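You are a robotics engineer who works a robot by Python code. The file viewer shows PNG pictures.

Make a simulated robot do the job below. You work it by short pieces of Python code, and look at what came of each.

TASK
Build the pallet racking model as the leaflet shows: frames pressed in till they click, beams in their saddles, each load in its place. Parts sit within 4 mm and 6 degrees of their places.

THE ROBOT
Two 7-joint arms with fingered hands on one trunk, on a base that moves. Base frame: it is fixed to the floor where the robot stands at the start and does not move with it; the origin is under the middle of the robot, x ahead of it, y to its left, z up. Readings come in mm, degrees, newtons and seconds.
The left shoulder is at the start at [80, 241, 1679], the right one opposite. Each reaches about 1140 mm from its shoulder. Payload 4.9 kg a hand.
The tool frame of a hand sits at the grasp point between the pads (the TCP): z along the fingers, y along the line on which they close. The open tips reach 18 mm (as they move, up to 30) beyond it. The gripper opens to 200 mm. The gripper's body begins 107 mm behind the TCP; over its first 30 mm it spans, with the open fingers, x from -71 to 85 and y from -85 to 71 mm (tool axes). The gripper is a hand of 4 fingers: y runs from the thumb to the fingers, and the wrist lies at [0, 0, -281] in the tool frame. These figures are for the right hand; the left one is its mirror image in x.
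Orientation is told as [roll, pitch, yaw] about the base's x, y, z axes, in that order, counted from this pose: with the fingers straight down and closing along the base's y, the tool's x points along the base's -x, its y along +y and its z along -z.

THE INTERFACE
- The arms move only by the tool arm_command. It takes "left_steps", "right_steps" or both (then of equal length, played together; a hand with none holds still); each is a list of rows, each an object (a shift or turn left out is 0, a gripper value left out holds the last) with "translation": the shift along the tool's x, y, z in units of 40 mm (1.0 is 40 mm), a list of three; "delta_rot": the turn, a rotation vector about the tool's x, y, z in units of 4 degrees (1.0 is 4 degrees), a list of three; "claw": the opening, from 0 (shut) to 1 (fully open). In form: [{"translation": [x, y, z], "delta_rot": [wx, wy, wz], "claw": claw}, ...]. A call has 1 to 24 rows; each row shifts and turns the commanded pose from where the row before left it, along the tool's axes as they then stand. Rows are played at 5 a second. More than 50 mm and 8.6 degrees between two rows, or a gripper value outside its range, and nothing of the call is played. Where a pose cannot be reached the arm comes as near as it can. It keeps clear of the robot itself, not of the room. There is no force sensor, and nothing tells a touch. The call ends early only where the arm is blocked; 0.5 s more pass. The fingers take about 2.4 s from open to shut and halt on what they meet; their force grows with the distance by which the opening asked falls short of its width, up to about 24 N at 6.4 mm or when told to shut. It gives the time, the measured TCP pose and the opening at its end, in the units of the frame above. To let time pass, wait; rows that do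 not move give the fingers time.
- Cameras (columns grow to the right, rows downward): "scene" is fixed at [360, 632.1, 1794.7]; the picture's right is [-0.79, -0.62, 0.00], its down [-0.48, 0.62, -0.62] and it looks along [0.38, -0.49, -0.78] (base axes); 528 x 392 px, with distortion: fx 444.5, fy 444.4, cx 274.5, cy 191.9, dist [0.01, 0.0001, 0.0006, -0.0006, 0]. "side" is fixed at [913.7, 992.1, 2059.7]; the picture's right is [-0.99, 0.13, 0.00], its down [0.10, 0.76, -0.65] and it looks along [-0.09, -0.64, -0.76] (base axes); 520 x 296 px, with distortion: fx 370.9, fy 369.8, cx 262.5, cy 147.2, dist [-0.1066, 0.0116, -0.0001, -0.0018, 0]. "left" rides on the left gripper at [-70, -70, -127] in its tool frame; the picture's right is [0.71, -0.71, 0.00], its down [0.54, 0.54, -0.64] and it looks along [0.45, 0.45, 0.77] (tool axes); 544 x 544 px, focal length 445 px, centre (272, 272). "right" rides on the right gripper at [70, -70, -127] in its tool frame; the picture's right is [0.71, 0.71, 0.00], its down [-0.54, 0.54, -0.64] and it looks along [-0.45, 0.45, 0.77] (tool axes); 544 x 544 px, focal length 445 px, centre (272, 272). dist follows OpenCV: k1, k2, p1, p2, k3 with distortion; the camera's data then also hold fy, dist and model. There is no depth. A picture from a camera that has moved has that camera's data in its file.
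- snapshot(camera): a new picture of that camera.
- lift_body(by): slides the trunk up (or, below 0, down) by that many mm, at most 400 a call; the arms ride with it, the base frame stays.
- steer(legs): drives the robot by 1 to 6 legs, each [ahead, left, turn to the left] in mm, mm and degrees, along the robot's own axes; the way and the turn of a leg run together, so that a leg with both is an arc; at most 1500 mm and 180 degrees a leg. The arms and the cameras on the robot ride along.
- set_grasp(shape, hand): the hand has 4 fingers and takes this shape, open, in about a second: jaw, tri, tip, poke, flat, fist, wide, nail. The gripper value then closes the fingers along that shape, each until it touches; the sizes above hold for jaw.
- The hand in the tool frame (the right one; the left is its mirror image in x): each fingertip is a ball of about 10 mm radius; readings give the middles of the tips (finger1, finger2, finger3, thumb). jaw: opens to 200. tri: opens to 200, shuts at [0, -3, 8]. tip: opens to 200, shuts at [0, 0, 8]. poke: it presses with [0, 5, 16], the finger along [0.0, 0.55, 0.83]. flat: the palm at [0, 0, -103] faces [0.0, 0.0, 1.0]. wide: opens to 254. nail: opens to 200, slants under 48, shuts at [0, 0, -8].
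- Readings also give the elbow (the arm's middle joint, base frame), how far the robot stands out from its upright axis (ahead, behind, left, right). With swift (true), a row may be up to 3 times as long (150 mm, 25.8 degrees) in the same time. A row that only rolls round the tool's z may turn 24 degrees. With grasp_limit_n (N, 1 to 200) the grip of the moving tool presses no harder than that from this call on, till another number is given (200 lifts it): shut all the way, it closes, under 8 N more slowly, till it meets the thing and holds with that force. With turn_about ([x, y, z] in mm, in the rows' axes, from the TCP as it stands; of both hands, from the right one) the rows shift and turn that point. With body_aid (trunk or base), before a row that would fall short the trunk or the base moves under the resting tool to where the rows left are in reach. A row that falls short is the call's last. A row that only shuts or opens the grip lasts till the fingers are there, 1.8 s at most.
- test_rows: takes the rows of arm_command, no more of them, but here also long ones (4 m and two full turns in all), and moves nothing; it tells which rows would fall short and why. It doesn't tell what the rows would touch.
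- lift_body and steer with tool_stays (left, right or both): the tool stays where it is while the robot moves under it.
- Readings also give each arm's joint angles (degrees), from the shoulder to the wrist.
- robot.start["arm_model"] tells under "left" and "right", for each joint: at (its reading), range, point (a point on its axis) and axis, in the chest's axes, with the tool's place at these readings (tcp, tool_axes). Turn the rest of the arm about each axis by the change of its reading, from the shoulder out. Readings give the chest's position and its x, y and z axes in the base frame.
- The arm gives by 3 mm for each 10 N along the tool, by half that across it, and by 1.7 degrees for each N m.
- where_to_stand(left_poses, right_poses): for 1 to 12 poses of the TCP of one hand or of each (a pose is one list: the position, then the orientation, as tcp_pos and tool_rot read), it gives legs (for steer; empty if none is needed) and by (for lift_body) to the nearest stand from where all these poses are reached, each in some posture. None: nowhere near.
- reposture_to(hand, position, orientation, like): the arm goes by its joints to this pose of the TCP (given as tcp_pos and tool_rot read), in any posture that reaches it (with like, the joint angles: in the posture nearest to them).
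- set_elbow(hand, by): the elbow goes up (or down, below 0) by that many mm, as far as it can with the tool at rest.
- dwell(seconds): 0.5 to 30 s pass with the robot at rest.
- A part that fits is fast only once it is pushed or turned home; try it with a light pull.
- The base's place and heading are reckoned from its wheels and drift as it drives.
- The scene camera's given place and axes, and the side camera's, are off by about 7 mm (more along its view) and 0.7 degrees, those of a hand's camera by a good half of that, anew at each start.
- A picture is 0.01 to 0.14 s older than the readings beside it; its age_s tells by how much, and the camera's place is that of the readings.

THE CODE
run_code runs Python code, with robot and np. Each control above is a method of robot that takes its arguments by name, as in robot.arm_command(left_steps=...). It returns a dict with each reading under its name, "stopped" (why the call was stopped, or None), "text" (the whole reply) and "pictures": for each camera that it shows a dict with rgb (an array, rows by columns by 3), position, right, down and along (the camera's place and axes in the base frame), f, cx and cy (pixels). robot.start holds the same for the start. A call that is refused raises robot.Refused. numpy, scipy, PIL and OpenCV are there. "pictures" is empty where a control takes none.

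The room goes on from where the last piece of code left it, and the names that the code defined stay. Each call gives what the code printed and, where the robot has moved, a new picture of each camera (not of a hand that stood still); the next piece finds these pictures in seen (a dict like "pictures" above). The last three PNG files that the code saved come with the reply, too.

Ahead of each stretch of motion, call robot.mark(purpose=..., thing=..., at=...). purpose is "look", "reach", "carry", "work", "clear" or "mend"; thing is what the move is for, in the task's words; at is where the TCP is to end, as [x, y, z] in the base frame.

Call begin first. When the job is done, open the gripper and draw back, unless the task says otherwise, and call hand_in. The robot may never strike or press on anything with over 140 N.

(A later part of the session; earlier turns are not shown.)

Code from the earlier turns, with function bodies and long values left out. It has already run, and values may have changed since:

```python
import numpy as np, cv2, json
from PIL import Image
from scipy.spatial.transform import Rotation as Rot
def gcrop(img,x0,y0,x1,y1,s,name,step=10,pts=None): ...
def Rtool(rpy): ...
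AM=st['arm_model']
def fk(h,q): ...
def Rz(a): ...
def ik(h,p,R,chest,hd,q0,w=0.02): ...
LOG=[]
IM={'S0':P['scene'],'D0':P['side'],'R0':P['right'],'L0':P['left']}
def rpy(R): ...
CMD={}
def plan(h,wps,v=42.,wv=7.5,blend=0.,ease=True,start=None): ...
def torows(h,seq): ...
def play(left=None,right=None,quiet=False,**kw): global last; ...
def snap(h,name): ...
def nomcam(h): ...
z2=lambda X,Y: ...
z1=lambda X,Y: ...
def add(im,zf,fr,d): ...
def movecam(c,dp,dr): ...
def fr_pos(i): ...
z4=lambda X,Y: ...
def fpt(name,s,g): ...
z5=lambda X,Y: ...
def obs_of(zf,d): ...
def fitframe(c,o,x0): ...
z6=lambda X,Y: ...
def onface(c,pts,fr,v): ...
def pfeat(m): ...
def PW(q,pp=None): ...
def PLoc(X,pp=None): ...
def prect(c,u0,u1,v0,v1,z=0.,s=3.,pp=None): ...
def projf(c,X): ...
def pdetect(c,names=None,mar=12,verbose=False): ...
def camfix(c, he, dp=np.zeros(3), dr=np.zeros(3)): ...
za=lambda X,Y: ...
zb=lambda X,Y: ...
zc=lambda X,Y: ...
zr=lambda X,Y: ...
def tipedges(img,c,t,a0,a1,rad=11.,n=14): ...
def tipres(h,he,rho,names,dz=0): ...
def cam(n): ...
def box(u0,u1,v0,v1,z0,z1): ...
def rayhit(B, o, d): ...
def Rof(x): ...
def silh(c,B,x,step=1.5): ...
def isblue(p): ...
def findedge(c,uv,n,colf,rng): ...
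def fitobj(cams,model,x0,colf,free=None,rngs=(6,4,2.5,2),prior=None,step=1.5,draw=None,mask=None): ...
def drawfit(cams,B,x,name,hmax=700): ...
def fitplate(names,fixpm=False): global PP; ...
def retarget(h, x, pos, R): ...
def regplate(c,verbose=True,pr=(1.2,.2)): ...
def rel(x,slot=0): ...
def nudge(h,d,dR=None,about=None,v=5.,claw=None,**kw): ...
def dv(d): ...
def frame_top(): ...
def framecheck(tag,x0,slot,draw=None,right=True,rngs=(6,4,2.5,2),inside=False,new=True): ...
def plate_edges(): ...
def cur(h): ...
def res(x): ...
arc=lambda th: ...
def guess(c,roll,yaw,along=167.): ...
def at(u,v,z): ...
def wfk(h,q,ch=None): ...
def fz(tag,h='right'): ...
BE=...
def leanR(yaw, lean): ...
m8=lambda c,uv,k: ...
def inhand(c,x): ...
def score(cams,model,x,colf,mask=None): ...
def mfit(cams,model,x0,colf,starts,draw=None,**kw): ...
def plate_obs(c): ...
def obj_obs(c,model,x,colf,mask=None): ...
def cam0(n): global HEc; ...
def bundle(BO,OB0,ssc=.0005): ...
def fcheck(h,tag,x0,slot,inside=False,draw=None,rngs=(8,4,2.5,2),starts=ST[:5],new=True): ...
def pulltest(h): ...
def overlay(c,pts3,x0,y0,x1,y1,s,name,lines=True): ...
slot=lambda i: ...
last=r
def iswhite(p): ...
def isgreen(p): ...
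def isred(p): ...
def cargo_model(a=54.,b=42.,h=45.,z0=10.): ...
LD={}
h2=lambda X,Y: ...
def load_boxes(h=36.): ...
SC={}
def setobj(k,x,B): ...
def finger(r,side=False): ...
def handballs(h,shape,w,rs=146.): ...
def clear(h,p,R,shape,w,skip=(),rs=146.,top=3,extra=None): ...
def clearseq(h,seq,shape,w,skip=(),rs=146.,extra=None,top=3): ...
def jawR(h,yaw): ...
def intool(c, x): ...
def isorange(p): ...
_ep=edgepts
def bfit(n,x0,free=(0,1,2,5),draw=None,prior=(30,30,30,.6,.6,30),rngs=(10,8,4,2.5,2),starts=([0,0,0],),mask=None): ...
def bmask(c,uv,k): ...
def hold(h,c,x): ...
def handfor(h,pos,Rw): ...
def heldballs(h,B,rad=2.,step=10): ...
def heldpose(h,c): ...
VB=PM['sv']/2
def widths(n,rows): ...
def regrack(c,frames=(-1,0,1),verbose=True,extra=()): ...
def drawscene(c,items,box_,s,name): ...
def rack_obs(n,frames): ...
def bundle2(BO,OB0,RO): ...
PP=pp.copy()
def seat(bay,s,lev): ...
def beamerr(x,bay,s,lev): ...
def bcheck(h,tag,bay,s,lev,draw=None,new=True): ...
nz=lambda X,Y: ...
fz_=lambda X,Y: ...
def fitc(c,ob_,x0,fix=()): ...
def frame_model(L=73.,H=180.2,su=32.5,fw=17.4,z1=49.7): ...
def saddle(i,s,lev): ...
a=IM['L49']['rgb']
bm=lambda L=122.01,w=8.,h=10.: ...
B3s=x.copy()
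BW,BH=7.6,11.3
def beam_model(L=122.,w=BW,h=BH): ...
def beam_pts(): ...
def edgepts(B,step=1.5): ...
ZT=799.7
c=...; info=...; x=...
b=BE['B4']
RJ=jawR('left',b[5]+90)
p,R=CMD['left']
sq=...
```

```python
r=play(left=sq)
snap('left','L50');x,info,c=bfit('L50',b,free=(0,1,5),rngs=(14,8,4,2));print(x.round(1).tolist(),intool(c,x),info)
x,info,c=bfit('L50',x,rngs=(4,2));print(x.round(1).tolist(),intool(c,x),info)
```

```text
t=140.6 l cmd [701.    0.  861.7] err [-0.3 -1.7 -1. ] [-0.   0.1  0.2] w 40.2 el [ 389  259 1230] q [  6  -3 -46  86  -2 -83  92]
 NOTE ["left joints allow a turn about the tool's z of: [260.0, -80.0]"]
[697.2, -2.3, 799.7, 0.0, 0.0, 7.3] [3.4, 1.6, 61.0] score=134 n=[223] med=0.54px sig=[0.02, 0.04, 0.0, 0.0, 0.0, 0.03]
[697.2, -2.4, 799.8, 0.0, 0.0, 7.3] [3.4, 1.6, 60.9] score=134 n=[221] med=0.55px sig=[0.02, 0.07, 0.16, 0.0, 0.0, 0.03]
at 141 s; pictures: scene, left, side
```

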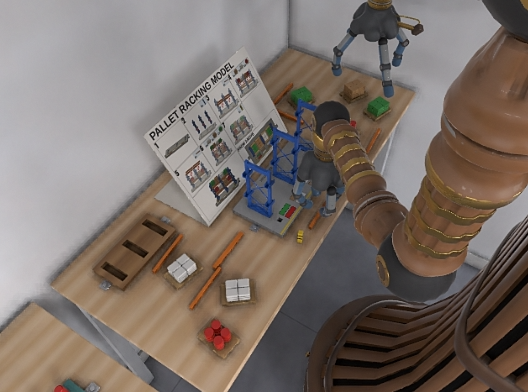

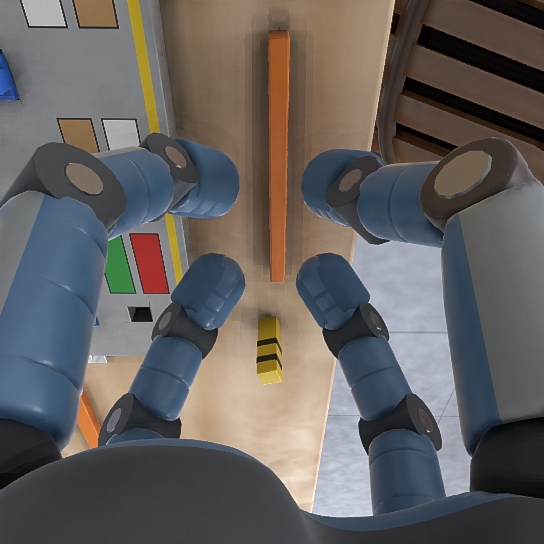

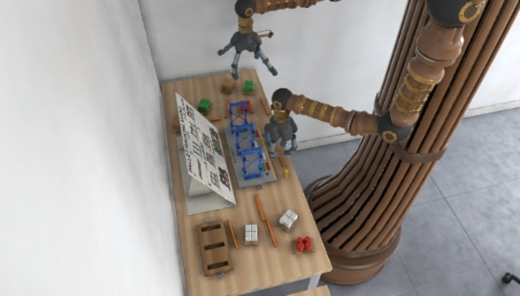

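```python
def bpick(h,x,c,tag,off=0.,hz=19.,open_=None,lift=34,purpose_at=None,lat=0.):
    t=np.array(intool(c,x));p,R=CMD[h]
    # turn the hand to the beam's heading
    hd=np.degrees(np.arctan2(*(c['tR']@(-nomcam(h)[0]))[[1,0]]));dy=(x[5]+90-hd+90)%180-90
    R=Rz(dy)@R;g=p+Rof(x)@np.array([-t[0]+lat,-t[1]+off,hz-t[2]])
    sq=plan(h,[(g+[0,0,16],R,open_),(g,R)],v=[13,7],ease=False)+[(g,R,None)]
    r=play(**{h:sq})
    r=play(**{h:[(g,R,0.),(g,R,None),(g,R,None)]},grasp_limit_n=3,quiet=True);w=r[h+'_grip_width']
    if purpose_at is not None: robot.mark(purpose='carry',thing='beam',at=np.array(purpose_at).tolist())
    r=play(**{h:[(g+[0,0,z],R,None) for z in(3,9,17,26,lift)]});print('w',w,r[h+'_grip_width'],r[h+'_fingertips'],'dyaw %.1f'%dy)
    n=h[0].upper()+tag;snap(h,n);c=cam(n)
    x,info,c=bfit(c,np.r_[c['tp']-Rof(x)@[lat,off,18.5],0,0,x[5]],mask=lambda c,uv,k:abs(beam_pts()[0][k,1]-off)>27);print(x.round(1).tolist(),intool(c,x),info[:32]);hold(h,c,x);return x
_print=print
def play(left=None,right=None,quiet=False,**kw):
    global last
    seqs={h:list(s) for h,s in(('left',left),('right',right)) if s}
    n=max(len(s) for s in seqs.values())
    for h,s in seqs.items(): s+= [(s[-1][0],s[-1][1],None)]*(n-len(s))
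    k=int(np.ceil(n/24));m=int(np.ceil(n/k))
    for i in range(0,n,m):
        args={h+'_steps':torows(h,s[i:i+m]) for h,s in seqs.items()}
        r=robot.arm_command(**args,**kw);last=r;bad=False
        for h,s in seqs.items():
            CMD[h]=[s[i:i+m][-1][0].copy(),s[i:i+m][-1][1].copy()]
            e=np.array(r[h+'_tcp_pos'])-CMD[h][0];ea=np.degrees(Rot.from_matrix(Rtool(r[h+'_tool_rot'])@CMD[h][1].T).as_rotvec())
            LOG.append((h,r['time'],CMD[h][0].copy(),CMD[h][1].copy(),e,ea))
            if not quiet or np.linalg.norm(e)>4: print(' t=%.1f %s cmd'%(r['time'],h[0]),CMD[h][0].round(1).tolist(),'err',e.round(1).tolist(),ea.round(1).tolist(),'w',r[h+'_grip_width'],'el',np.round(r[h+'_elbow']).astype(int).tolist(),'q',np.round(r[h+'_joint angles']).astype(int).tolist())
            if np.linalg.norm(e)>12 or np.linalg.norm(ea)>3: bad=True
        extra=[l for l in r['text'].split('\n') if l.split(':')[0] not in robot.start and 'allow a turn' not in l]
        if extra: print(' NOTE',extra);bad=bad or any('reach' in l for l in extra)
        if r['stopped'] or bad:
            print('STOPPED',r['stopped']);raise RuntimeError('stopped')
    return r
x=bpick('left',x,c,'51',purpose_at=PW([32.5,VB,71]));SC.pop('B4')
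```

```text
t=141.8 l cmd [697.8, -2.0, 819.8] err [-0.2, -1.6, -0.7] [-0.0, 0.1, 0.1] w 40.5 el [404, 264, 1231] q [5, -1, -47, 78, -1, -77, 94]
 t=145.1 l cmd [697.8, -2.0, 853.8] err [0.5, -1.1, -0.4] [-0.2, 0.1, 0.1] w 15.1 el [392, 261, 1232] q [6, -3, -46, 84, -2, -82, 93]
w 15.5 15.1 [[-15.7, 0.1, 7.6], [-0.3, 16.4, 7.9], [15.9, -1.0, 8.1], [0.2, -16.5, 8.7]] dyaw 0.1
[698.5, -4.8, 835.0, 0.0, 0.0, 6.6] [0.3, 1.6, 18.2] score=71 n=[107] med=0.52px sig=
at 145 s; pictures: scene, left, side
```

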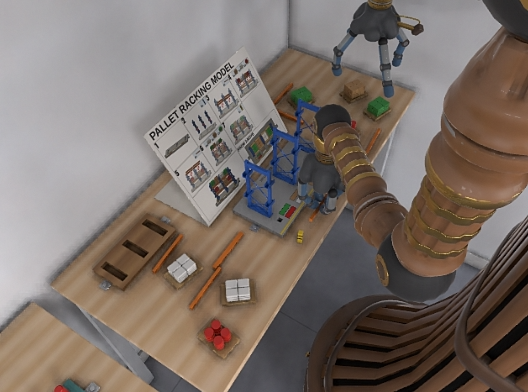

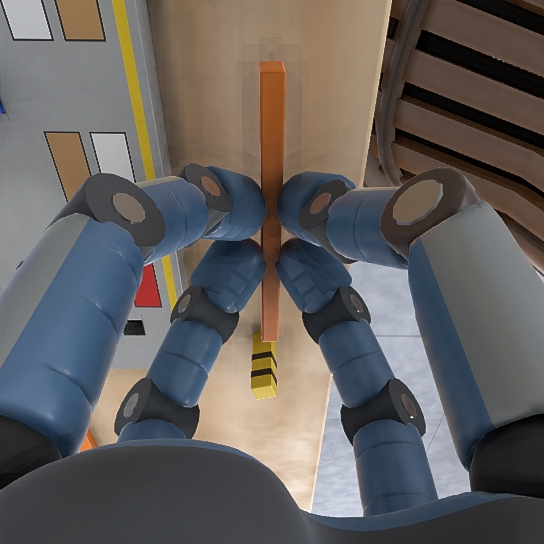

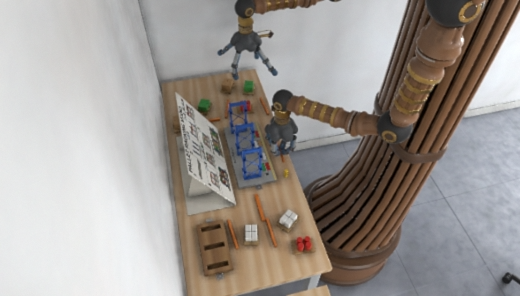

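```python
def beamgoal(h,bay,s,lev,du,dz):
    m,yaw,gap=seat(bay,s,lev)
    x=heldpose(h,{'tp':CMD[h][0],'tR':CMD[h][1]})
    if abs((x[5]-yaw+180)%360-180)>90 and not globals().get('FLIP') or globals().get('FLIP')==1: yaw+=180
    return handfor(h,m+Rz(PP[3])@[du,0,dz],Rz(yaw))
FLIP=None
h='left';pc,Ra=beamgoal(h,1,-1,0,-13,15);print(pc,rpy(Ra))
e=np.array([0,1.,.5]);pc=pc+e
sq=plan(h,[(pc+dv([-60,-5,36]),Ra),(pc+dv([-3,0,34]),Ra),(pc,Ra)],v=[30,20,12],blend=.5)
print(len(sq),clearseq(h,sq,'jaw',16,('table',),extra=heldballs(h,beam_model()),top=4))
r=play(left=sq)
x,mid=bcheck(h,'52',1,-1,0,draw='a.png')
```

```text
[790.85372312  29.06907498 899.32719649] [-1.46688106e-01  5.64693432e-03 -3.77508921e+01]
10 [(5.1, 'frame1', 'held', 9), (5.5, 'frame0', 'held', 9), (35.2, 'postL', 'held', 0), (39.0, 'plate', 'f[-1, 0]2', 0)]
 t=148.0 l cmd [790.9, 30.1, 899.8] err [-0.9, -2.0, -1.7] [-0.0, 0.0, -0.0] w 15.1 el [451, 270, 1236] q [6, 5, -42, 84, 3, -88, 88]
L52 mid [-13.0, 1.2, 14.7] right end u,z [-12.9, 14.5] left end u,z [-13.1, 15.0] gap 124.2 | inhand [0.3, 1.4, 18.9] score=78 n=[100] med=0 | by hold [-12.9, 1.1, 15.5]
at 148 s; pictures: scene, left, side, a.png
```

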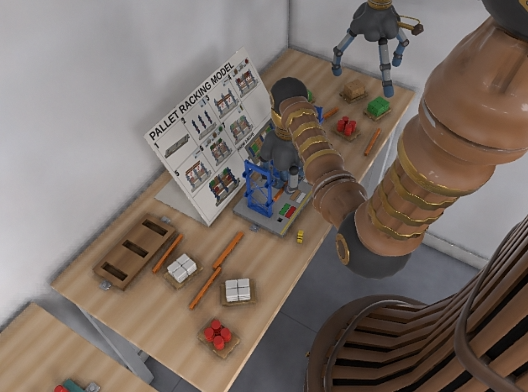

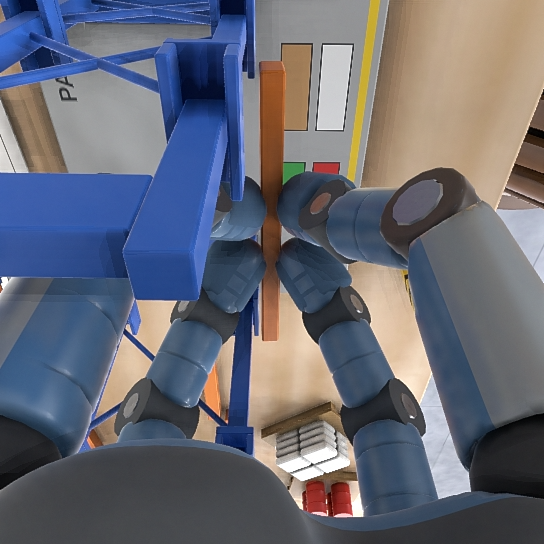

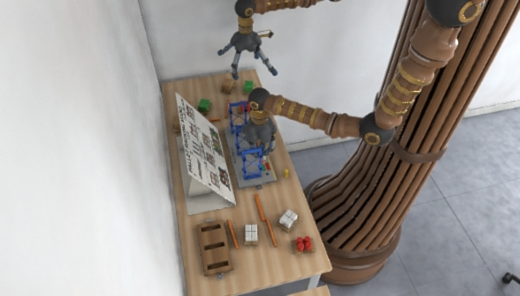

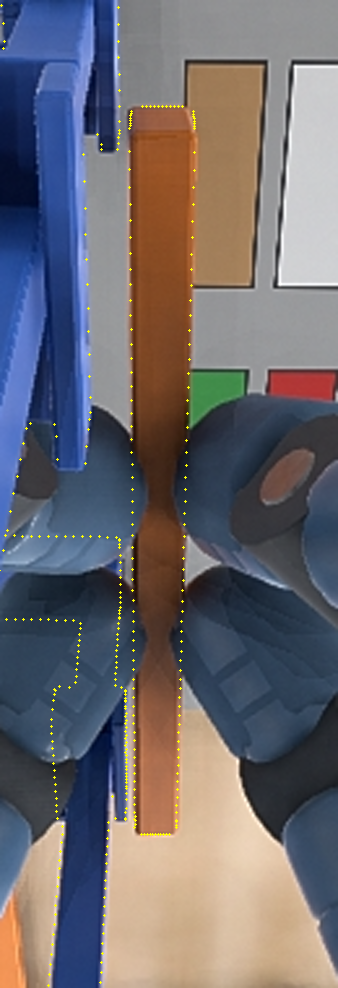

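```python
p,R=CMD[h]
r=play(left=[(p+dv(d),R,None) for d in([1.5,-1.2,0],[3.5,-1.2,0],[5.5,-1.2,0],[7.5,-1.2,0])]);print(r['left_fingertips'])
x,mid=bcheck(h,'53',1,-1,0,draw='a.png')
```

```text
t=149.9 l cmd [798.4, 29.7, 899.8] err [-0.4, -0.5, 0.4] [-0.0, 0.0, 0.1] w 15.1 el [464, 270, 1238] q [6, 6, -42, 84, 4, -88, 88]
[[-15.7, 0.1, 7.6], [-0.1, 16.2, 7.9], [17.3, -1.2, 8.3], [0.2, -16.5, 8.7]]
L53 mid [-6.0, -2.4, 16.9] right end u,z [-4.2, 16.7] left end u,z [-7.8, 17.1] gap 124.2 | inhand [1.0, 4.7, 16.5] score=40 n=[52] med=0. | by hold [-5.4, 0.7, 15.3]
at 150 s; pictures: scene, left, side, a.png
```

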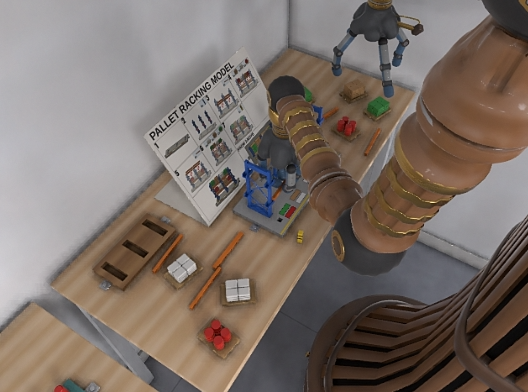

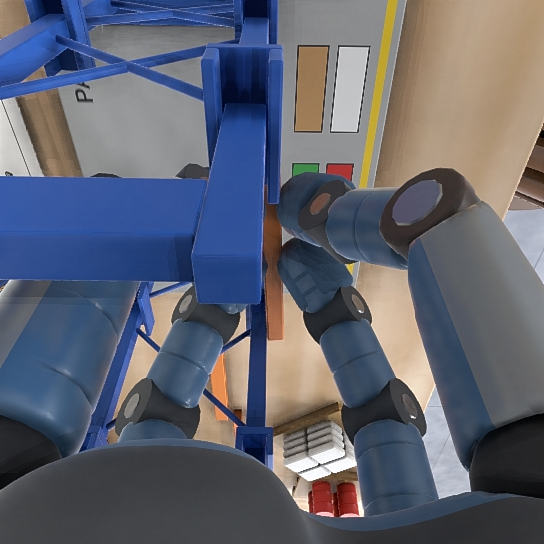

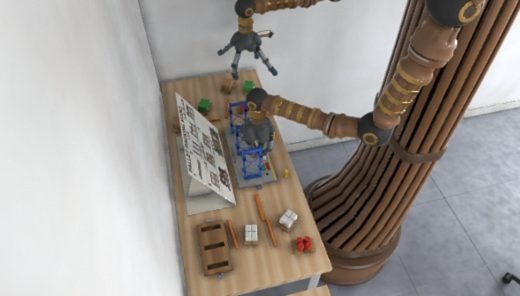

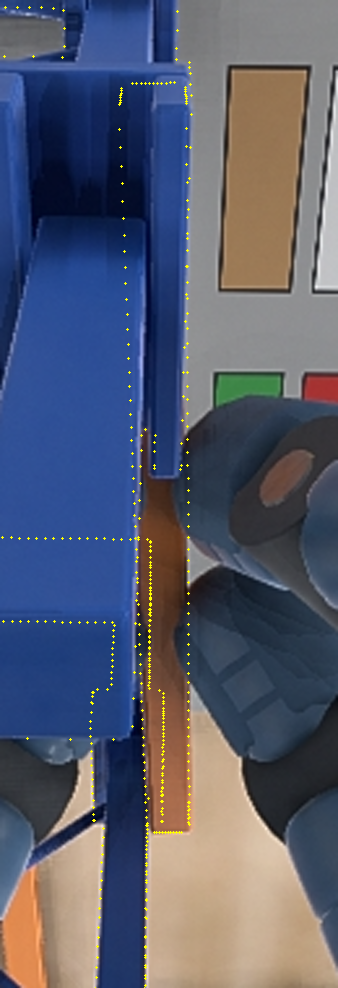

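```python
p,R=CMD[h]
r=play(left=[(p+dv(d),R,None) for d in([0,-.7,0],[0,-1.4,0])]);print(r['left_fingertips'])
x,mid=bcheck(h,'54',1,-1,0)
a=np.hstack([IM[n]['rgb'][285:365,235:305] for n in('L52','L53','L54')])
Image.fromarray(cv2.resize(a,None,fx=6,fy=6,interpolation=cv2.INTER_CUBIC)).save('a.png')
```

```text
t=150.3 l cmd [798.6, 28.4, 899.8] err [-1.6, 0.3, -0.5] [-0.0, 0.0, 0.1] w 15.1 el [462, 272, 1239] q [6, 6, -42, 83, 4, -88, 88]
[[-15.7, 0.1, 7.6], [-0.1, 16.2, 7.9], [17.3, -1.2, 8.3], [0.2, -16.5, 8.7]]
L54 mid [-5.6, 1.0, 13.2] right end u,z [-4.4, 13.0] left end u,z [-6.9, 13.4] gap 124.2 | inhand [0.5, -0.4, 20.4] score=35 n=[50] med=0. | by hold [-5.3, -1.0, 15.5]
at 150 s; pictures: scene, side, a.png
```

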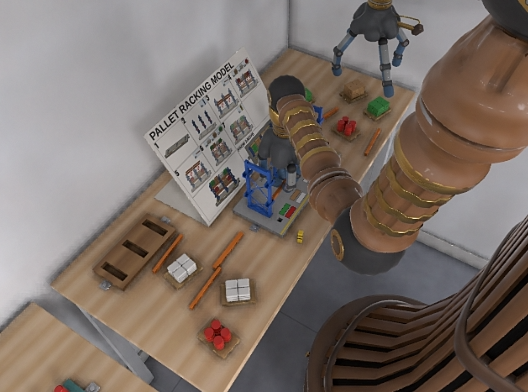

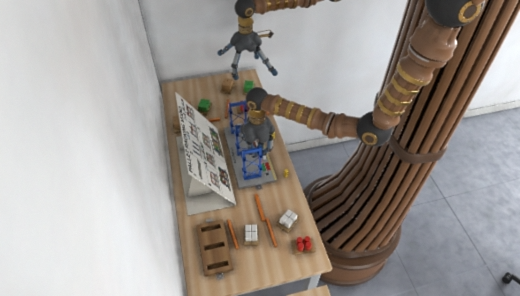

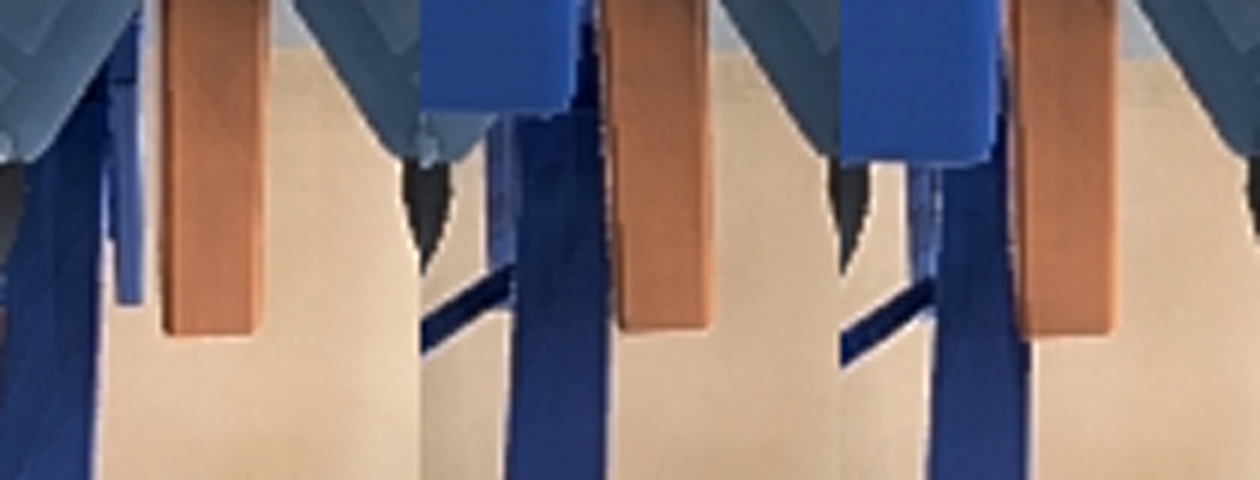

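```python
def farend(n,rows=(322,334)):
    # columns of the beam's two edges near its far end
    g=IM[n]['rgb'].astype(float);pr=g[rows[0]:rows[1],245:300].mean(0);f=(pr[:,0]-pr[:,1])/(pr.sum(1)+15)
    d=np.linalg.norm(np.gradient(pr,axis=0),axis=1);m=np.nonzero(f>.13)[0]
    if len(m)==0: return None
    o=[]
    for e_ in(m[0],m[-1]):
        lo=max(e_-2,1);i=lo+d[lo:e_+3].argmax();o.append(round(float(245+i+.5*(d[i-1]-d[i+1])/(d[i-1]-2*d[i]+d[i+1])),1))
    return o
p,R=CMD[h]
r=play(left=[(p+dv(d),R,None) for d in([0.5,.7,0],[1.5,.7,0])]);print(r['left_fingertips'])
x,mid=bcheck(h,'55',1,-1,0)
print([farend(n) for n in('L51','L52','L53','L54','L55')])
Image.fromarray(cv2.resize(IM['L55']['rgb'][170:365,200:340],None,fx=4,fy=4,interpolation=cv2.INTER_CUBIC)).save('a.png')
```

```text
t=150.9 l cmd [800.0, 29.2, 899.8] err [-1.0, -1.1, -0.0] [-0.0, 0.0, -0.0] w 15.2 el [459, 272, 1240] q [6, 6, -42, 83, 4, -88, 88]
[[-15.7, 0.1, 7.6], [-0.1, 16.2, 7.9], [16.1, -0.5, 7.7], [0.2, -16.5, 8.7]]
L55 mid [-4.6, -5.7, 19.4] right end u,z [-4.2, 19.2] left end u,z [-5.0, 19.7] gap 124.2 | inhand [0.8, 6.5, 14.5] score=34 n=[40] med=0. | by hold [-4.1, -0.8, 15.8]
[[260.1, 276.5], [261.0, 278.0], [266.0, 282.2], [262.9, 280.0], [264.0, 279.5]]
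at 151 s; pictures: scene, side, a.png
```

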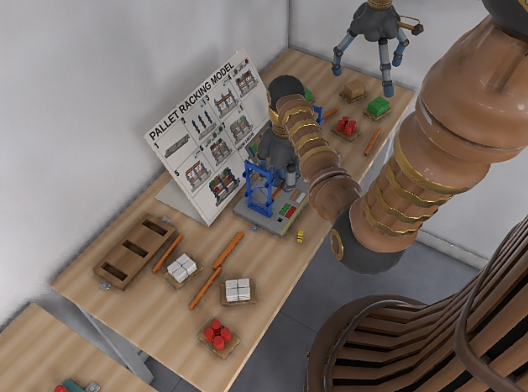

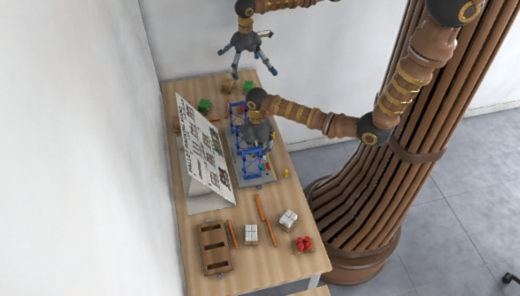

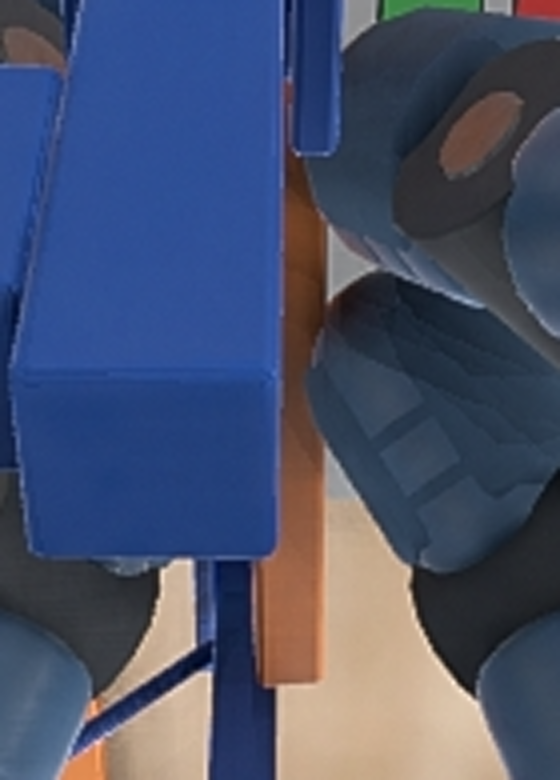

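```python
p,R=CMD[h];R2=Rz(-.45)@R
r=play(left=[(p+dv(d),R2,None) for d in([2,.3,-1],[4.2,.3,-3],[4.2,.3,-6])]);
snap('left','L56');cr=regrack(cam('L56'),(0,1));print(beamerr(heldpose(h,cr),1,-1,0)[0],farend('L56'))
```

```text
t=151.9 l cmd [804.2, 30.0, 893.8] err [1.0, -0.8, -0.5] [0.1, 0.0, 0.4] w 15.3 el [469, 273, 1236] q [5, 7, -42, 82, 5, -87, 88]
  rack [95, 224, 248] [-0.15, -0.5, 1.55, 0.16, -0.03, -0.01] [0.24, 0.44, 0.3]
mid [1.1, -1.2, 10.2] right end u,z [1.0, 9.9] left end u,z [1.2, 10.5] gap 124.2 None
at 152 s; pictures: scene, left, side
```

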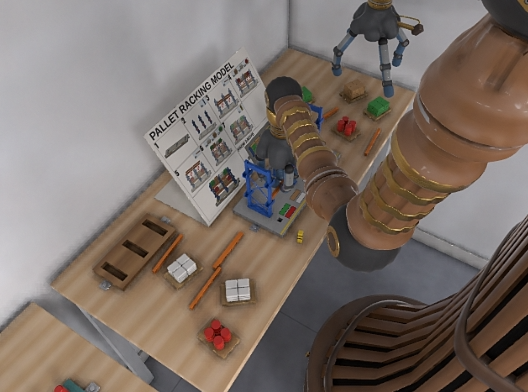

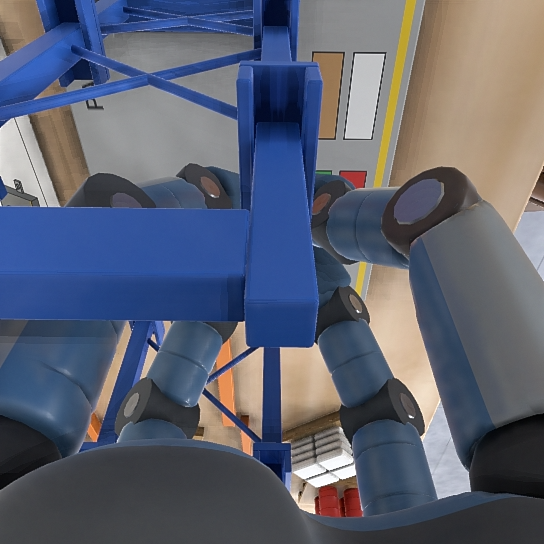

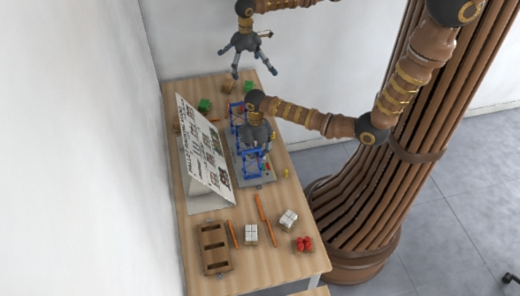

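```python
import inspect
names=[k for k,v in globals().items() if callable(v) and getattr(v,'__module__',None) in (None,'__main__',__name__) and not k.startswith('_')]
h='left'
p=CMD[h][0]+dv([-0.8,0.8,-8.5]) if np.ndim(dv([0,0,1]))==1 else None
print(dv([1,0,0]),p)
robot.mark(purpose='carry',thing='beam',at=p.tolist())
p0,R=CMD[h]
sq=[(p0+dv([-.8,.8,-1.0]),R,None),(p0+dv([-.8,.8,-3.5]),R,None),(p0+dv([-.8,.8,-6]),R,None),(p0+dv([-.8,.8,-8]),R,None)]
r=play(left=sq)
print(r['left_fingertips'])
x,mid=bcheck('left','57',1,-1,0,draw='/tmp/a.png')
```

```text
[0.99323406 0.11612965 0.        ] [803.26272922  30.71449533 885.32719649]
 t=153.2 l cmd [803.3, 30.7, 885.8] err [0.6, 0.2, -0.9] [0.0, -0.0, 0.4] w 15.4 el [469, 268, 1239] q [5, 7, -42, 80, 5, -86, 88]
[[-16.6, 0.0, 7.8], [-1.5, 16.0, 8.7], [16.6, 0.6, 8.3], [-0.8, -16.7, 6.4]]
L57 mid [0.1, -0.1, 1.9] right end u,z [0.0, 1.6] left end u,z [0.3, 2.2] gap 124.2 | inhand [0.3, 1.6, 18.2] score=0 n=[0] med=0.00 | by hold [0.1, -0.1, 1.9]
at 153 s; pictures: scene, left, side, a.png
```

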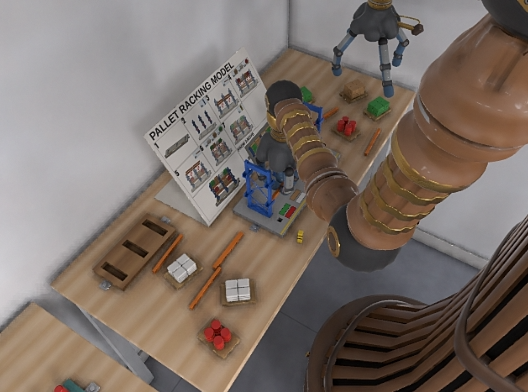

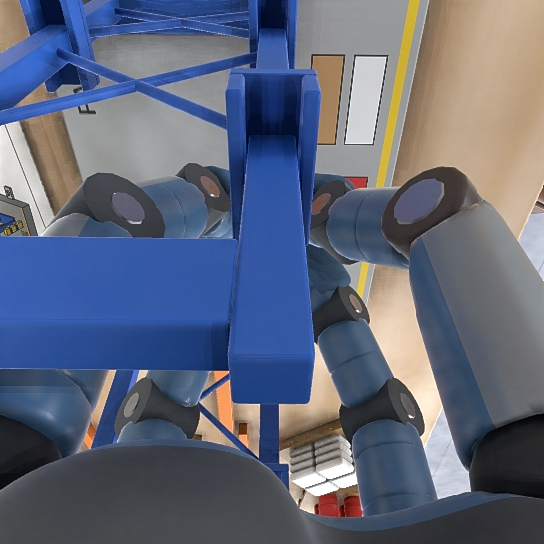

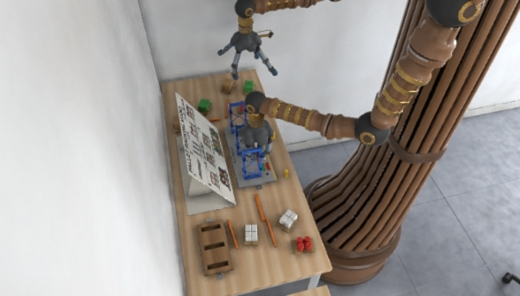

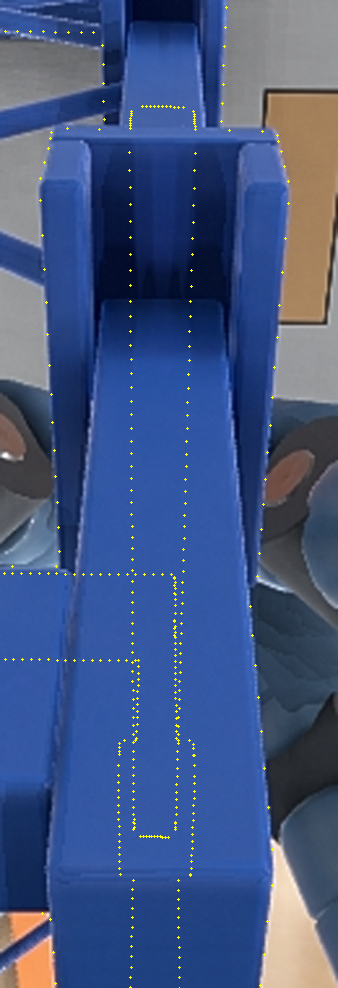

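```python
h='left';p0,R=CMD[h]
r=play(left=[(p0+[0,0,-1.6],R,None)])
robot.mark(purpose='clear',thing='beam',at=(p0+[0,0,150]).tolist())
p1=CMD[h][0].copy()
r=play(left=[(p1,R,0.16),(p1,R,None)],grasp_limit_n=200)
print(r['left_fingertips'])
r=play(left=[(p1+[0,0,z],R,None) for z in (4,14,32,55)])
snap('left','L58')
```

```text
t=153.6 l cmd [803.3, 30.7, 884.2] err [0.7, 0.4, 0.2] [0.0, -0.0, 0.4] w 15.4 el [469, 268, 1239] q [5, 7, -42, 80, 5, -86, 88]
 t=154.9 l cmd [803.3, 30.7, 884.2] err [-1.5, -1.7, -0.1] [-0.0, 0.0, 0.4] w 33.0 el [469, 268, 1239] q [5, 7, -42, 80, 5, -85, 88]
[[-26.2, -0.6, 8.3], [0.5, 25.2, 8.0], [26.0, -0.4, 7.5], [0.1, -25.1, 7.9]]
 t=156.2 l cmd [803.3, 30.7, 939.2] err [0.7, -1.3, -1.3] [0.1, -0.2, 0.3] w 33.0 el [461, 267, 1240] q [6, 6, -41, 89, 4, -93, 88]
at 156 s; pictures: scene, left, side
```

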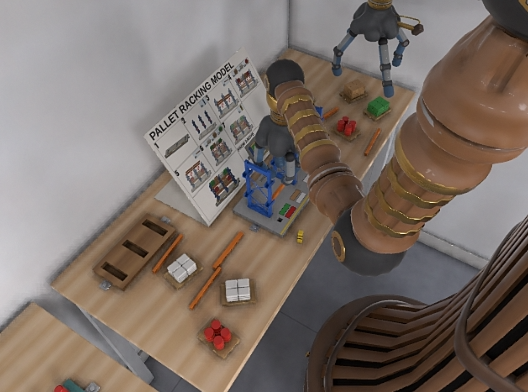

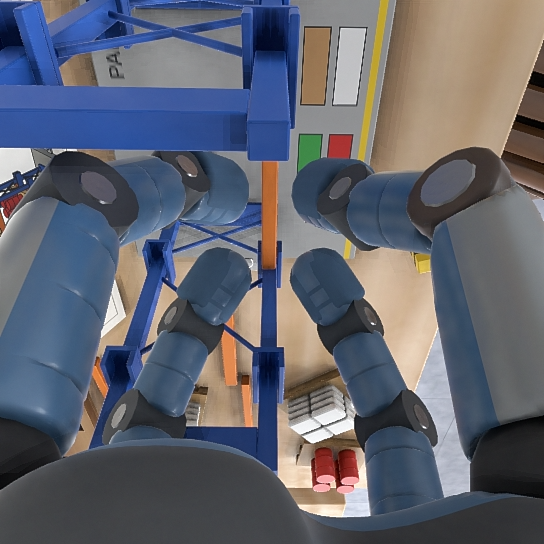

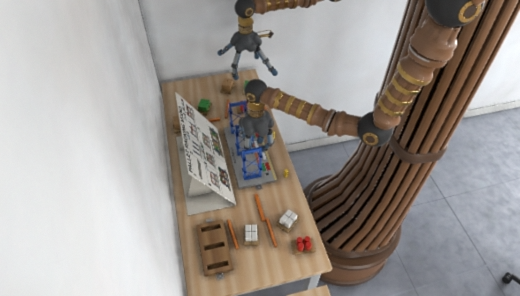

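```python
cr=regrack(cam('L58'),(0,1),False)
m,yaw,gap=seat(1,-1,0)
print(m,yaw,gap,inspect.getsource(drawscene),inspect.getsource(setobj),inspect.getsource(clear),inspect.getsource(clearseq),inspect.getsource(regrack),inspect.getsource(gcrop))
xb=np.r_[m,0,0,yaw]
drawscene(cr,[SC['frame0'],SC['frame1'],(xb,beam_model())],(225,140,315,310),6,'/tmp/a.png')
print(SC.keys())
```

```text
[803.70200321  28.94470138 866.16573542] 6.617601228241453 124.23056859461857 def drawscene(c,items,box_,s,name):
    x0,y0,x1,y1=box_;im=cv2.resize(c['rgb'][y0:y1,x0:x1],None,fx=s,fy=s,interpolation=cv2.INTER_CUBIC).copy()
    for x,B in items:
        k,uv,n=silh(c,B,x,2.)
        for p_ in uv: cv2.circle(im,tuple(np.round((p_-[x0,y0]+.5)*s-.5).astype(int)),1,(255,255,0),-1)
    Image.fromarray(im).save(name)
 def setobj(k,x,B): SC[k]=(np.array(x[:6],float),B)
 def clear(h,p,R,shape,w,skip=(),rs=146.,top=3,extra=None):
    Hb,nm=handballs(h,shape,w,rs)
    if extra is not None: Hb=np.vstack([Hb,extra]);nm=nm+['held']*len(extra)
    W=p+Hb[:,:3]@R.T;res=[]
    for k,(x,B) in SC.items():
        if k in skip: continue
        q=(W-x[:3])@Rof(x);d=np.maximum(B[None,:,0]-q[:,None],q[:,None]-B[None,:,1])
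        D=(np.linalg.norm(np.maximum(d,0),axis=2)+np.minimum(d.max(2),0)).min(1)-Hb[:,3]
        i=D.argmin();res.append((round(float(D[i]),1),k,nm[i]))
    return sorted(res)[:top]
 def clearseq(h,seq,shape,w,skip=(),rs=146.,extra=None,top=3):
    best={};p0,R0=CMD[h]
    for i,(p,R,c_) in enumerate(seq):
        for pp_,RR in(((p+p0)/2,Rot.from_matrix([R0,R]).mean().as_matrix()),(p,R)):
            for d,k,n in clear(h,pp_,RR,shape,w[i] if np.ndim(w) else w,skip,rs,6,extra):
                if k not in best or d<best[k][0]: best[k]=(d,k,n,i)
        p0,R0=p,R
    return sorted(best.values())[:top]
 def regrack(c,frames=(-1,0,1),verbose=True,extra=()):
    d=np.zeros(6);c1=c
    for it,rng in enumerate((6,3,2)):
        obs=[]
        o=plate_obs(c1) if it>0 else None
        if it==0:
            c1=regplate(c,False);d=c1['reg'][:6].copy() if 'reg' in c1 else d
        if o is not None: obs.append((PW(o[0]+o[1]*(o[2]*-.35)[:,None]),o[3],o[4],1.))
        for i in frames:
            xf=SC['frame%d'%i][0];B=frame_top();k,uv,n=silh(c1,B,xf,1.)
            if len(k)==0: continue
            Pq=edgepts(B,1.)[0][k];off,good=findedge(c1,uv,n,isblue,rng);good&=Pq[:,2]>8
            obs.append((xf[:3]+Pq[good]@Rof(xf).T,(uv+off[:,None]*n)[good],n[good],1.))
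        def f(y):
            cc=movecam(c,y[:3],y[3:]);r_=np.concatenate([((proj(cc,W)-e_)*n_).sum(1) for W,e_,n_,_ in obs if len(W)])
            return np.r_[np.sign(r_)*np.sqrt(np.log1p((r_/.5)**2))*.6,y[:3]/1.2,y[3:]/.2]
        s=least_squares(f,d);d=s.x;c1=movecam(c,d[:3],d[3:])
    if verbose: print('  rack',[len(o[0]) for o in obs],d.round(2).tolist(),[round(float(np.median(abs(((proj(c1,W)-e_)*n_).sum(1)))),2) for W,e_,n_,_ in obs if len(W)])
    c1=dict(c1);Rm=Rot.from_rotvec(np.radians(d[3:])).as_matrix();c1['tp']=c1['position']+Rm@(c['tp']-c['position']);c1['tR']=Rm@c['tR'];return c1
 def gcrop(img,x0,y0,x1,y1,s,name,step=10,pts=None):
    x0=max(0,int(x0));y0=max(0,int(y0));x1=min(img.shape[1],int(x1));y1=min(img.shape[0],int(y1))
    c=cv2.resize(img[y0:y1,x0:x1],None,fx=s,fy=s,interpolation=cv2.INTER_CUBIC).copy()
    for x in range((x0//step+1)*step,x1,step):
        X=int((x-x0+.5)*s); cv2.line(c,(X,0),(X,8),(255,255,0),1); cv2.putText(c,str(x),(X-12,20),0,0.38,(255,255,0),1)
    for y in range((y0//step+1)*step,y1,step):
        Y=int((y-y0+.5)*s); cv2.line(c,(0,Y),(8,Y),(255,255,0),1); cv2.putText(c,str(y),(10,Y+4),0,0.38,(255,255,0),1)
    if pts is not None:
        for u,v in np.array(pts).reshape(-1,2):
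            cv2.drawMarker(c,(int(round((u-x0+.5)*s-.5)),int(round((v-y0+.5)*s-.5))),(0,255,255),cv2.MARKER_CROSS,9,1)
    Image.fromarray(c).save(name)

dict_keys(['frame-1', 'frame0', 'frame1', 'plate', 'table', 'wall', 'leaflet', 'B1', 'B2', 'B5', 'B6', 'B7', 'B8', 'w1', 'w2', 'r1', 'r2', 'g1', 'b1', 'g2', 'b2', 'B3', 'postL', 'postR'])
at 156 s; pictures: a.png
```

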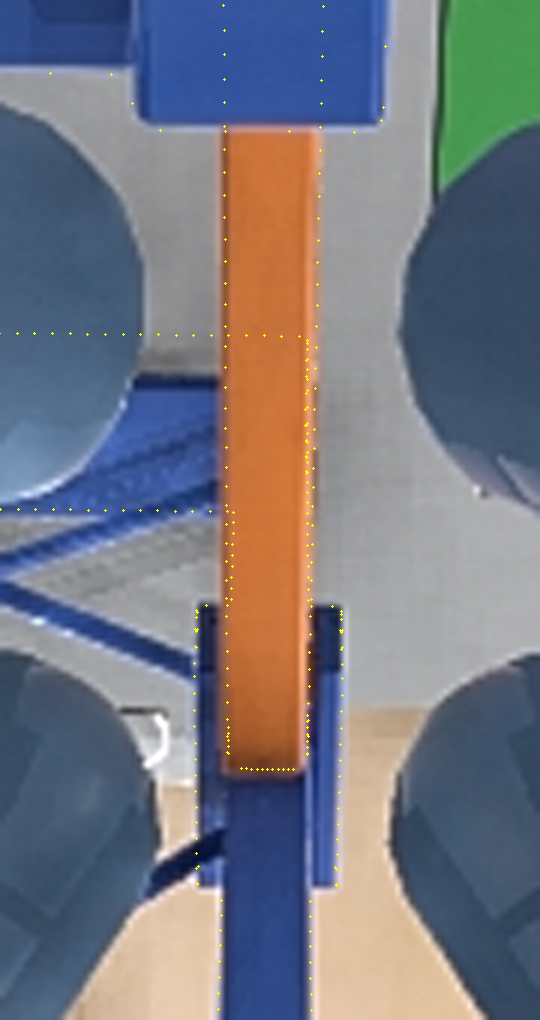

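```python
setobj('beamLF0',xb,beam_model())
for h in('left','right'):
    am=robot.start['arm_model'][h]
    print(h,[ (j['range']) for j in (am['joints'] if 'joints' in am else am)] if not isinstance(am,dict) or 'joints' in am else am.keys())
print(last['left_joint angles'],last['right_joint angles'],last['right_elbow'])
print({k:SC[k][0].round(1).tolist() for k in SC})
```

```text
left dict_keys(['at', 'range', 'point', 'axis', 'slides', 'tcp', 'tool_axes'])
right dict_keys(['at', 'range', 'point', 'axis', 'slides', 'tcp', 'tool_axes'])
[5.7, 6.0, -41.0, 88.9, 4.0, -93.2, 87.8] [94.2, 39.3, -106.7, 108.4, 37.5, -94.0, -31.8] [401.4, -467.8, 1324.6]
{'frame-1': [859.1, -163.9, 813.7, -0.1, -0.2, 6.4], 'frame0': [843.6, -33.1, 813.2, -0.1, 0.1, 6.5], 'frame1': [828.4, 98.5, 813.7, 0.2, -0.0, 6.6], 'plate': [843.2, -32.9, 814.0, 0.0, 0.0, 6.7], 'table': [843.2, -32.9, 814.0, 0.0, 0.0, 6.7], 'wall': [843.2, -32.9, 814.0, 0.0, 0.0, 6.7], 'leaflet': [935.3, 7.9, 800.5, 0.0, 30.0, 6.6], 'B1': [930.5, 344.3, 799.7, 0.0, 0.0, 10.9], 'B2': [787.9, 355.2, 799.7, 0.0, 0.0, 7.8], 'B5': [722.5, -322.0, 799.7, 0.0, 0.0, 10.7], 'B6': [904.7, -326.0, 799.7, 0.0, 0.0, -10.1], 'B7': [1003.8, -253.6, 799.7, 0.0, 0.0, 94.7], 'B8': [1084.8, -334.6, 799.7, 0.0, 0.0, 6.1], 'w1': [863.8, 357.8, 799.7, 0.0, 0.0, 85.1], 'w2': [718.3, 318.6, 799.7, 0.0, 0.0, 44.7], 'r1': [685.0, 427.0, 799.7, 0.0, 0.0, 0.0], 'r2': [815.0, -310.0, 799.7, 0.0, 0.0, 0.0], 'g1': [785.0, -452.0, 799.7, 0.0, 0.0, 80.0], 'b1': [890.0, -475.0, 799.7, 0.0, 0.0, 65.0], 'g2': [1015.0, -342.0, 799.7, 0.0, 0.0, 65.0], 'b2': [1118.0, -222.0, 799.7, 0.0, 0.0, 97.0], 'B3': [816.5, 241.1, 799.7, 0.0, 0.0, 6.4], 'postL': [692.0, 101.0, 799.7, 0.0, 0.0, 30.0], 'postR': [710.0, -112.0, 799.7, 0.0, 0.0, 45.0], 'beamLF0': [803.7, 28.9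, 866.2, 0.0, 0.0, 6.6]}
at 156 s; pictures: none, as the robot has not moved
```

```python
print(AM['left']['range'],AM['right']['range'])
print([k for k in last.keys()])
chest=np.array(last['chest_pos'] if 'chest_pos' in last else last[[k for k in last if 'chest' in k][0]]);print(chest)
def iks(h,seq,q0=None,chest_=None,w=0.02):
    q=np.array(last[h+'_joint angles'] if q0 is None else q0,float);ch=chest if chest_ is None else chest_;out=[]
    for p,R,*_ in seq:
        q,e,el=ik(h,p,R,ch,0,q,w);out.append((q.copy(),e,el))
    return out
for hd in(-79.3,100.7):
    R=jawR('right',hd)
    sq=plan('right',[([722.5,-322,900],R),([722.5,-322,819],R),([722.5,-322,900],R),([880,38,1030],jawR('right',hd-4)),([868,36,884],jawR('right',hd-4))])
    o=iks('right',sq)
    for i in range(0,len(o),4): print(hd,sq[i][0].round(),o[i][0].round(),round(o[i][1],1),o[i][2].round())
    print(o[-1][0].round())
Image.fromarray(IM['R25']['rgb']).resize((1088,1088),Image.BICUBIC).save('/tmp/a.png')
```

```text
[[-107.0, 107.0], [-66.0, 124.0], [-147.0, 147.0], [2.0, 147.0], [-164.0, 164.0], [-115.0, 115.0], [-172.0, 172.0]] [[-107.0, 107.0], [-66.0, 124.0], [-147.0, 147.0], [2.0, 147.0], [-164.0, 164.0], [-115.0, 115.0], [-172.0, 172.0]]
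['stopped', 'text', 'time', 'left_tcp_pos', 'left_tool_rot', 'left_grip_width', 'left_shape', 'left_fingertips', 'left_joint angles', 'left_elbow', 'right_tcp_pos', 'right_tool_rot', 'right_grip_width', 'right_shape', 'right_fingertips', 'right_joint angles', 'right_elbow', "left joints allow a turn about the tool's z of", 'trunk travel left (down, up)', 'robot x, y, heading', 'stands out', 'chest position', 'chest axes', 'pictures']
[ 304.6   47.9 1679.2]
-79.3 [ 797. -349. 1034.] [  95.   38. -107.  107.   36.  -94.  -29.] 0.0 [ 397. -462. 1319.]
-79.3 [ 770. -339.  986.] [ 105.   30. -113.  105.   28.  -93.   -6.] 0.0 [ 361. -408. 1285.]
-79.3 [ 743. -329.  937.] [ 105.   35. -122.  102.   30.  -83.   29.] 0.0 [ 351. -436. 1302.]
-79.3 [ 722. -322.  863.] [ 104.   35. -127.   94.   29.  -73.   54.] 0.0 [ 353. -431. 1298.]
-79.3 [ 738. -286.  913.] [ 102.   34. -126.  101.   28.  -81.   58.] 0.0 [ 362. -428. 1296.]
-79.3 [ 801. -142.  965.] [  85.   19. -111.  102.   18.  -94.   64.] 0.0 [ 429. -325. 1253.]
-79.3 [ 865.    3. 1017.] [ 36.  24. -78.  94.  24. -98.  82.] 0.0 [ 558. -275. 1276.]
-79.3 [870.  36. 905.] [ 25.  25. -76.  75.  25. -82.  84.] 0.0 [ 576. -242. 1280.]
[ 24.  25. -76.  71.  25. -79.  84.]
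100.7 [ 797. -349. 1034.] [  94.   40. -108.  107.   38.  -93.  -35.] 0.0 [ 401. -473. 1328.]
100.7 [ 772. -340.  990.] [  93.   46. -117.  106.   40.  -83.  -57.] 0.0 [ 401. -505. 1356.]
100.7 [ 748. -331.  946.] [  89.   52. -126.  103.   42.  -72.  -80.] 0.0 [ 418. -529. 1382.]
100.7 [ 723. -322.  902.] [  83.   56. -134.  100.   42.  -62. -101.] 0.0 [ 449. -541. 1403.]
100.7 [ 722. -322.  899.] [  83.   56. -134.   99.   42.  -61. -102.] 0.0 [ 451. -541. 1403.]
100.7 [ 785. -178.  952.] [  68.   48. -122.  102.   41.  -76.  -91.] 0.0 [ 530. -477. 1365.]
100.7 [ 849.  -34. 1004.] [  44.   44. -104.   96.   43.  -85.  -82.] 0.0 [ 624. -376. 1351.]
100.7 [873.  37. 946.] [ 28.  42. -98.  81.  42. -78. -81.] 0.0 [ 656. -297. 1342.]
[ 25.  39. -98.  71.  41. -71. -83.]
at 156 s; pictures: a.png
```

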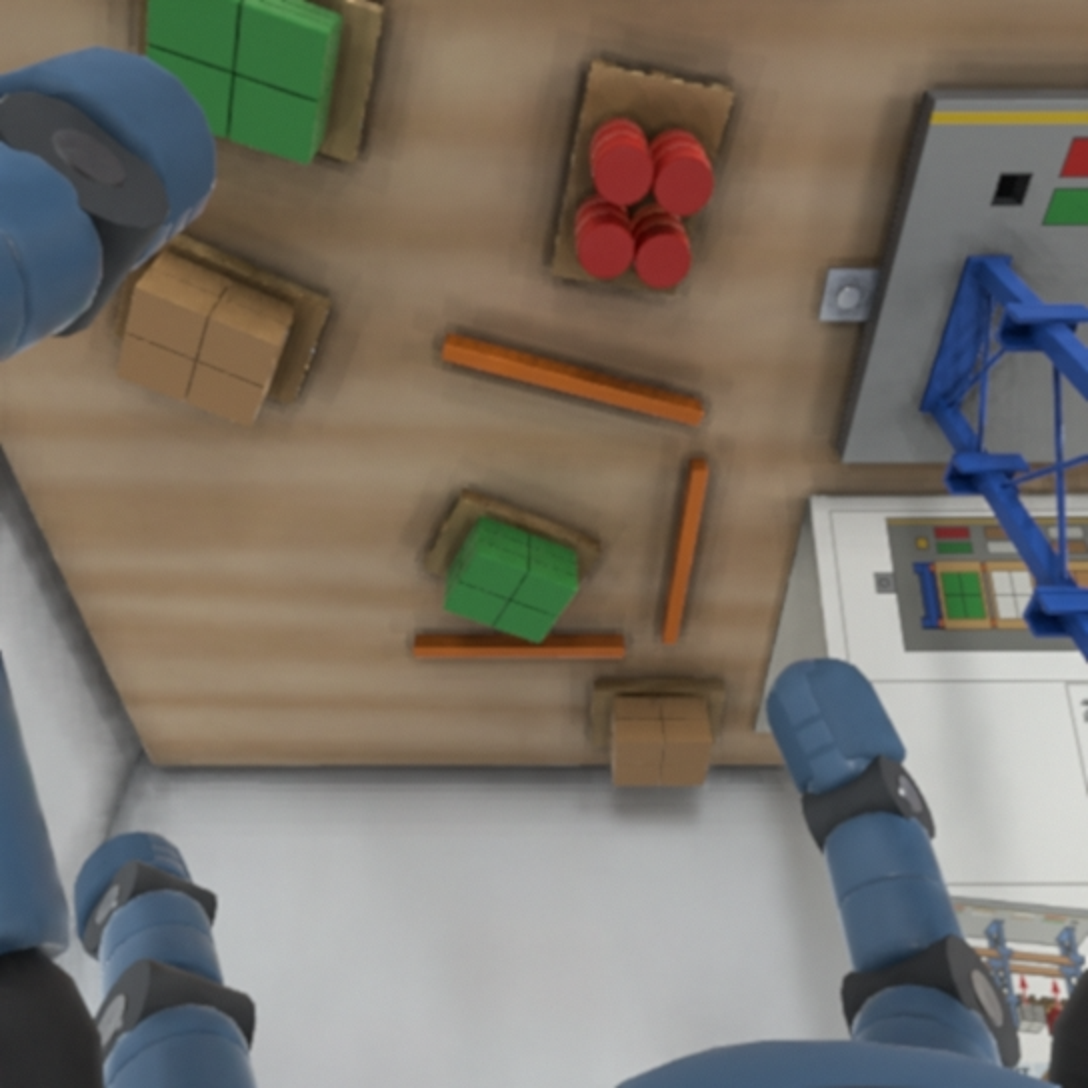

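```python
pL,RL=CMD['left']
sl_=plan('left',[([pL[0],pL[1],1030],RL),([pL[0]+10,pL[1]+60,1045],RL),([864,345,1040],Rtool([0,0,-5]))],v=[30,38,42],blend=.6)
Rr=jawR('right',-79.3);g=np.array([722.5,-322,868])
sr_=plan('right',[(g+[10,-4,50],Rr,.2),(g,Rr)],v=[30,22])
print(len(sl_),len(sr_),clearseq('left',sl_,'jaw',33),clearseq('right',sr_,'jaw',np.maximum(40,200-16*np.arange(len(sr_)))))
robot.mark(purpose='reach',thing='beam',at=g.tolist())
r=robot.set_grasp(shape='jaw',hand='right');last=r;print(r['right_grip_width'],r['right_tcp_pos'])
r=play(left=sl_,right=sr_)
snap('right','R59');snap('left','L59')
x,info,c=bfit('R59',SC['B5'][0],draw='/tmp/a.png',starts=([0,0,0],[5,0,0],[-5,0,0],[0,6,0],[0,-6,0]));print(x.round(1),info,intool(c,x))
```

```text
12 15 [(3.8, 'frame1', 'f[0, 1]0', 0), (8.3, 'frame0', 'f[-1, 0]0', 0), (52.8, 'beamLF0', 'f[0, 1]2', 0)] [(37.3, 'r2', 'f[0, 1]2', 14), (43.1, 'B5', 'f[0, -1]2', 14), (50.3, 'table', 'f[1, 0]2', 14)]
196.5 [800.7, -351.8, 1039.8]
 t=161.3 l cmd [864.0, 345.0, 1040.0] err [-2.0, 0.0, -1.4] [-0.0, -0.1, 0.0] w 33.1 el [456, 310, 1236] q [27, 5, -22, 103, 2, -107, 80]
 t=161.3 r cmd [722.5, -322.0, 868.0] err [-0.4, 0.8, 0.1] [0.1, 0.1, 0.2] w 39.1 el [384, -480, 1333] q [96, 43, -130, 95, 34, -68, 63]
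[ 719.9 -314.1  810.6    0.     0.    10.6] score=125 n=[137] med=0.12px sig=[0.14, 0.73, 0.81, 0.0, 0.0, 0.03] [0.7, -8.0, 57.5]
at 161 s; pictures: scene, right, left, side, a.png
```

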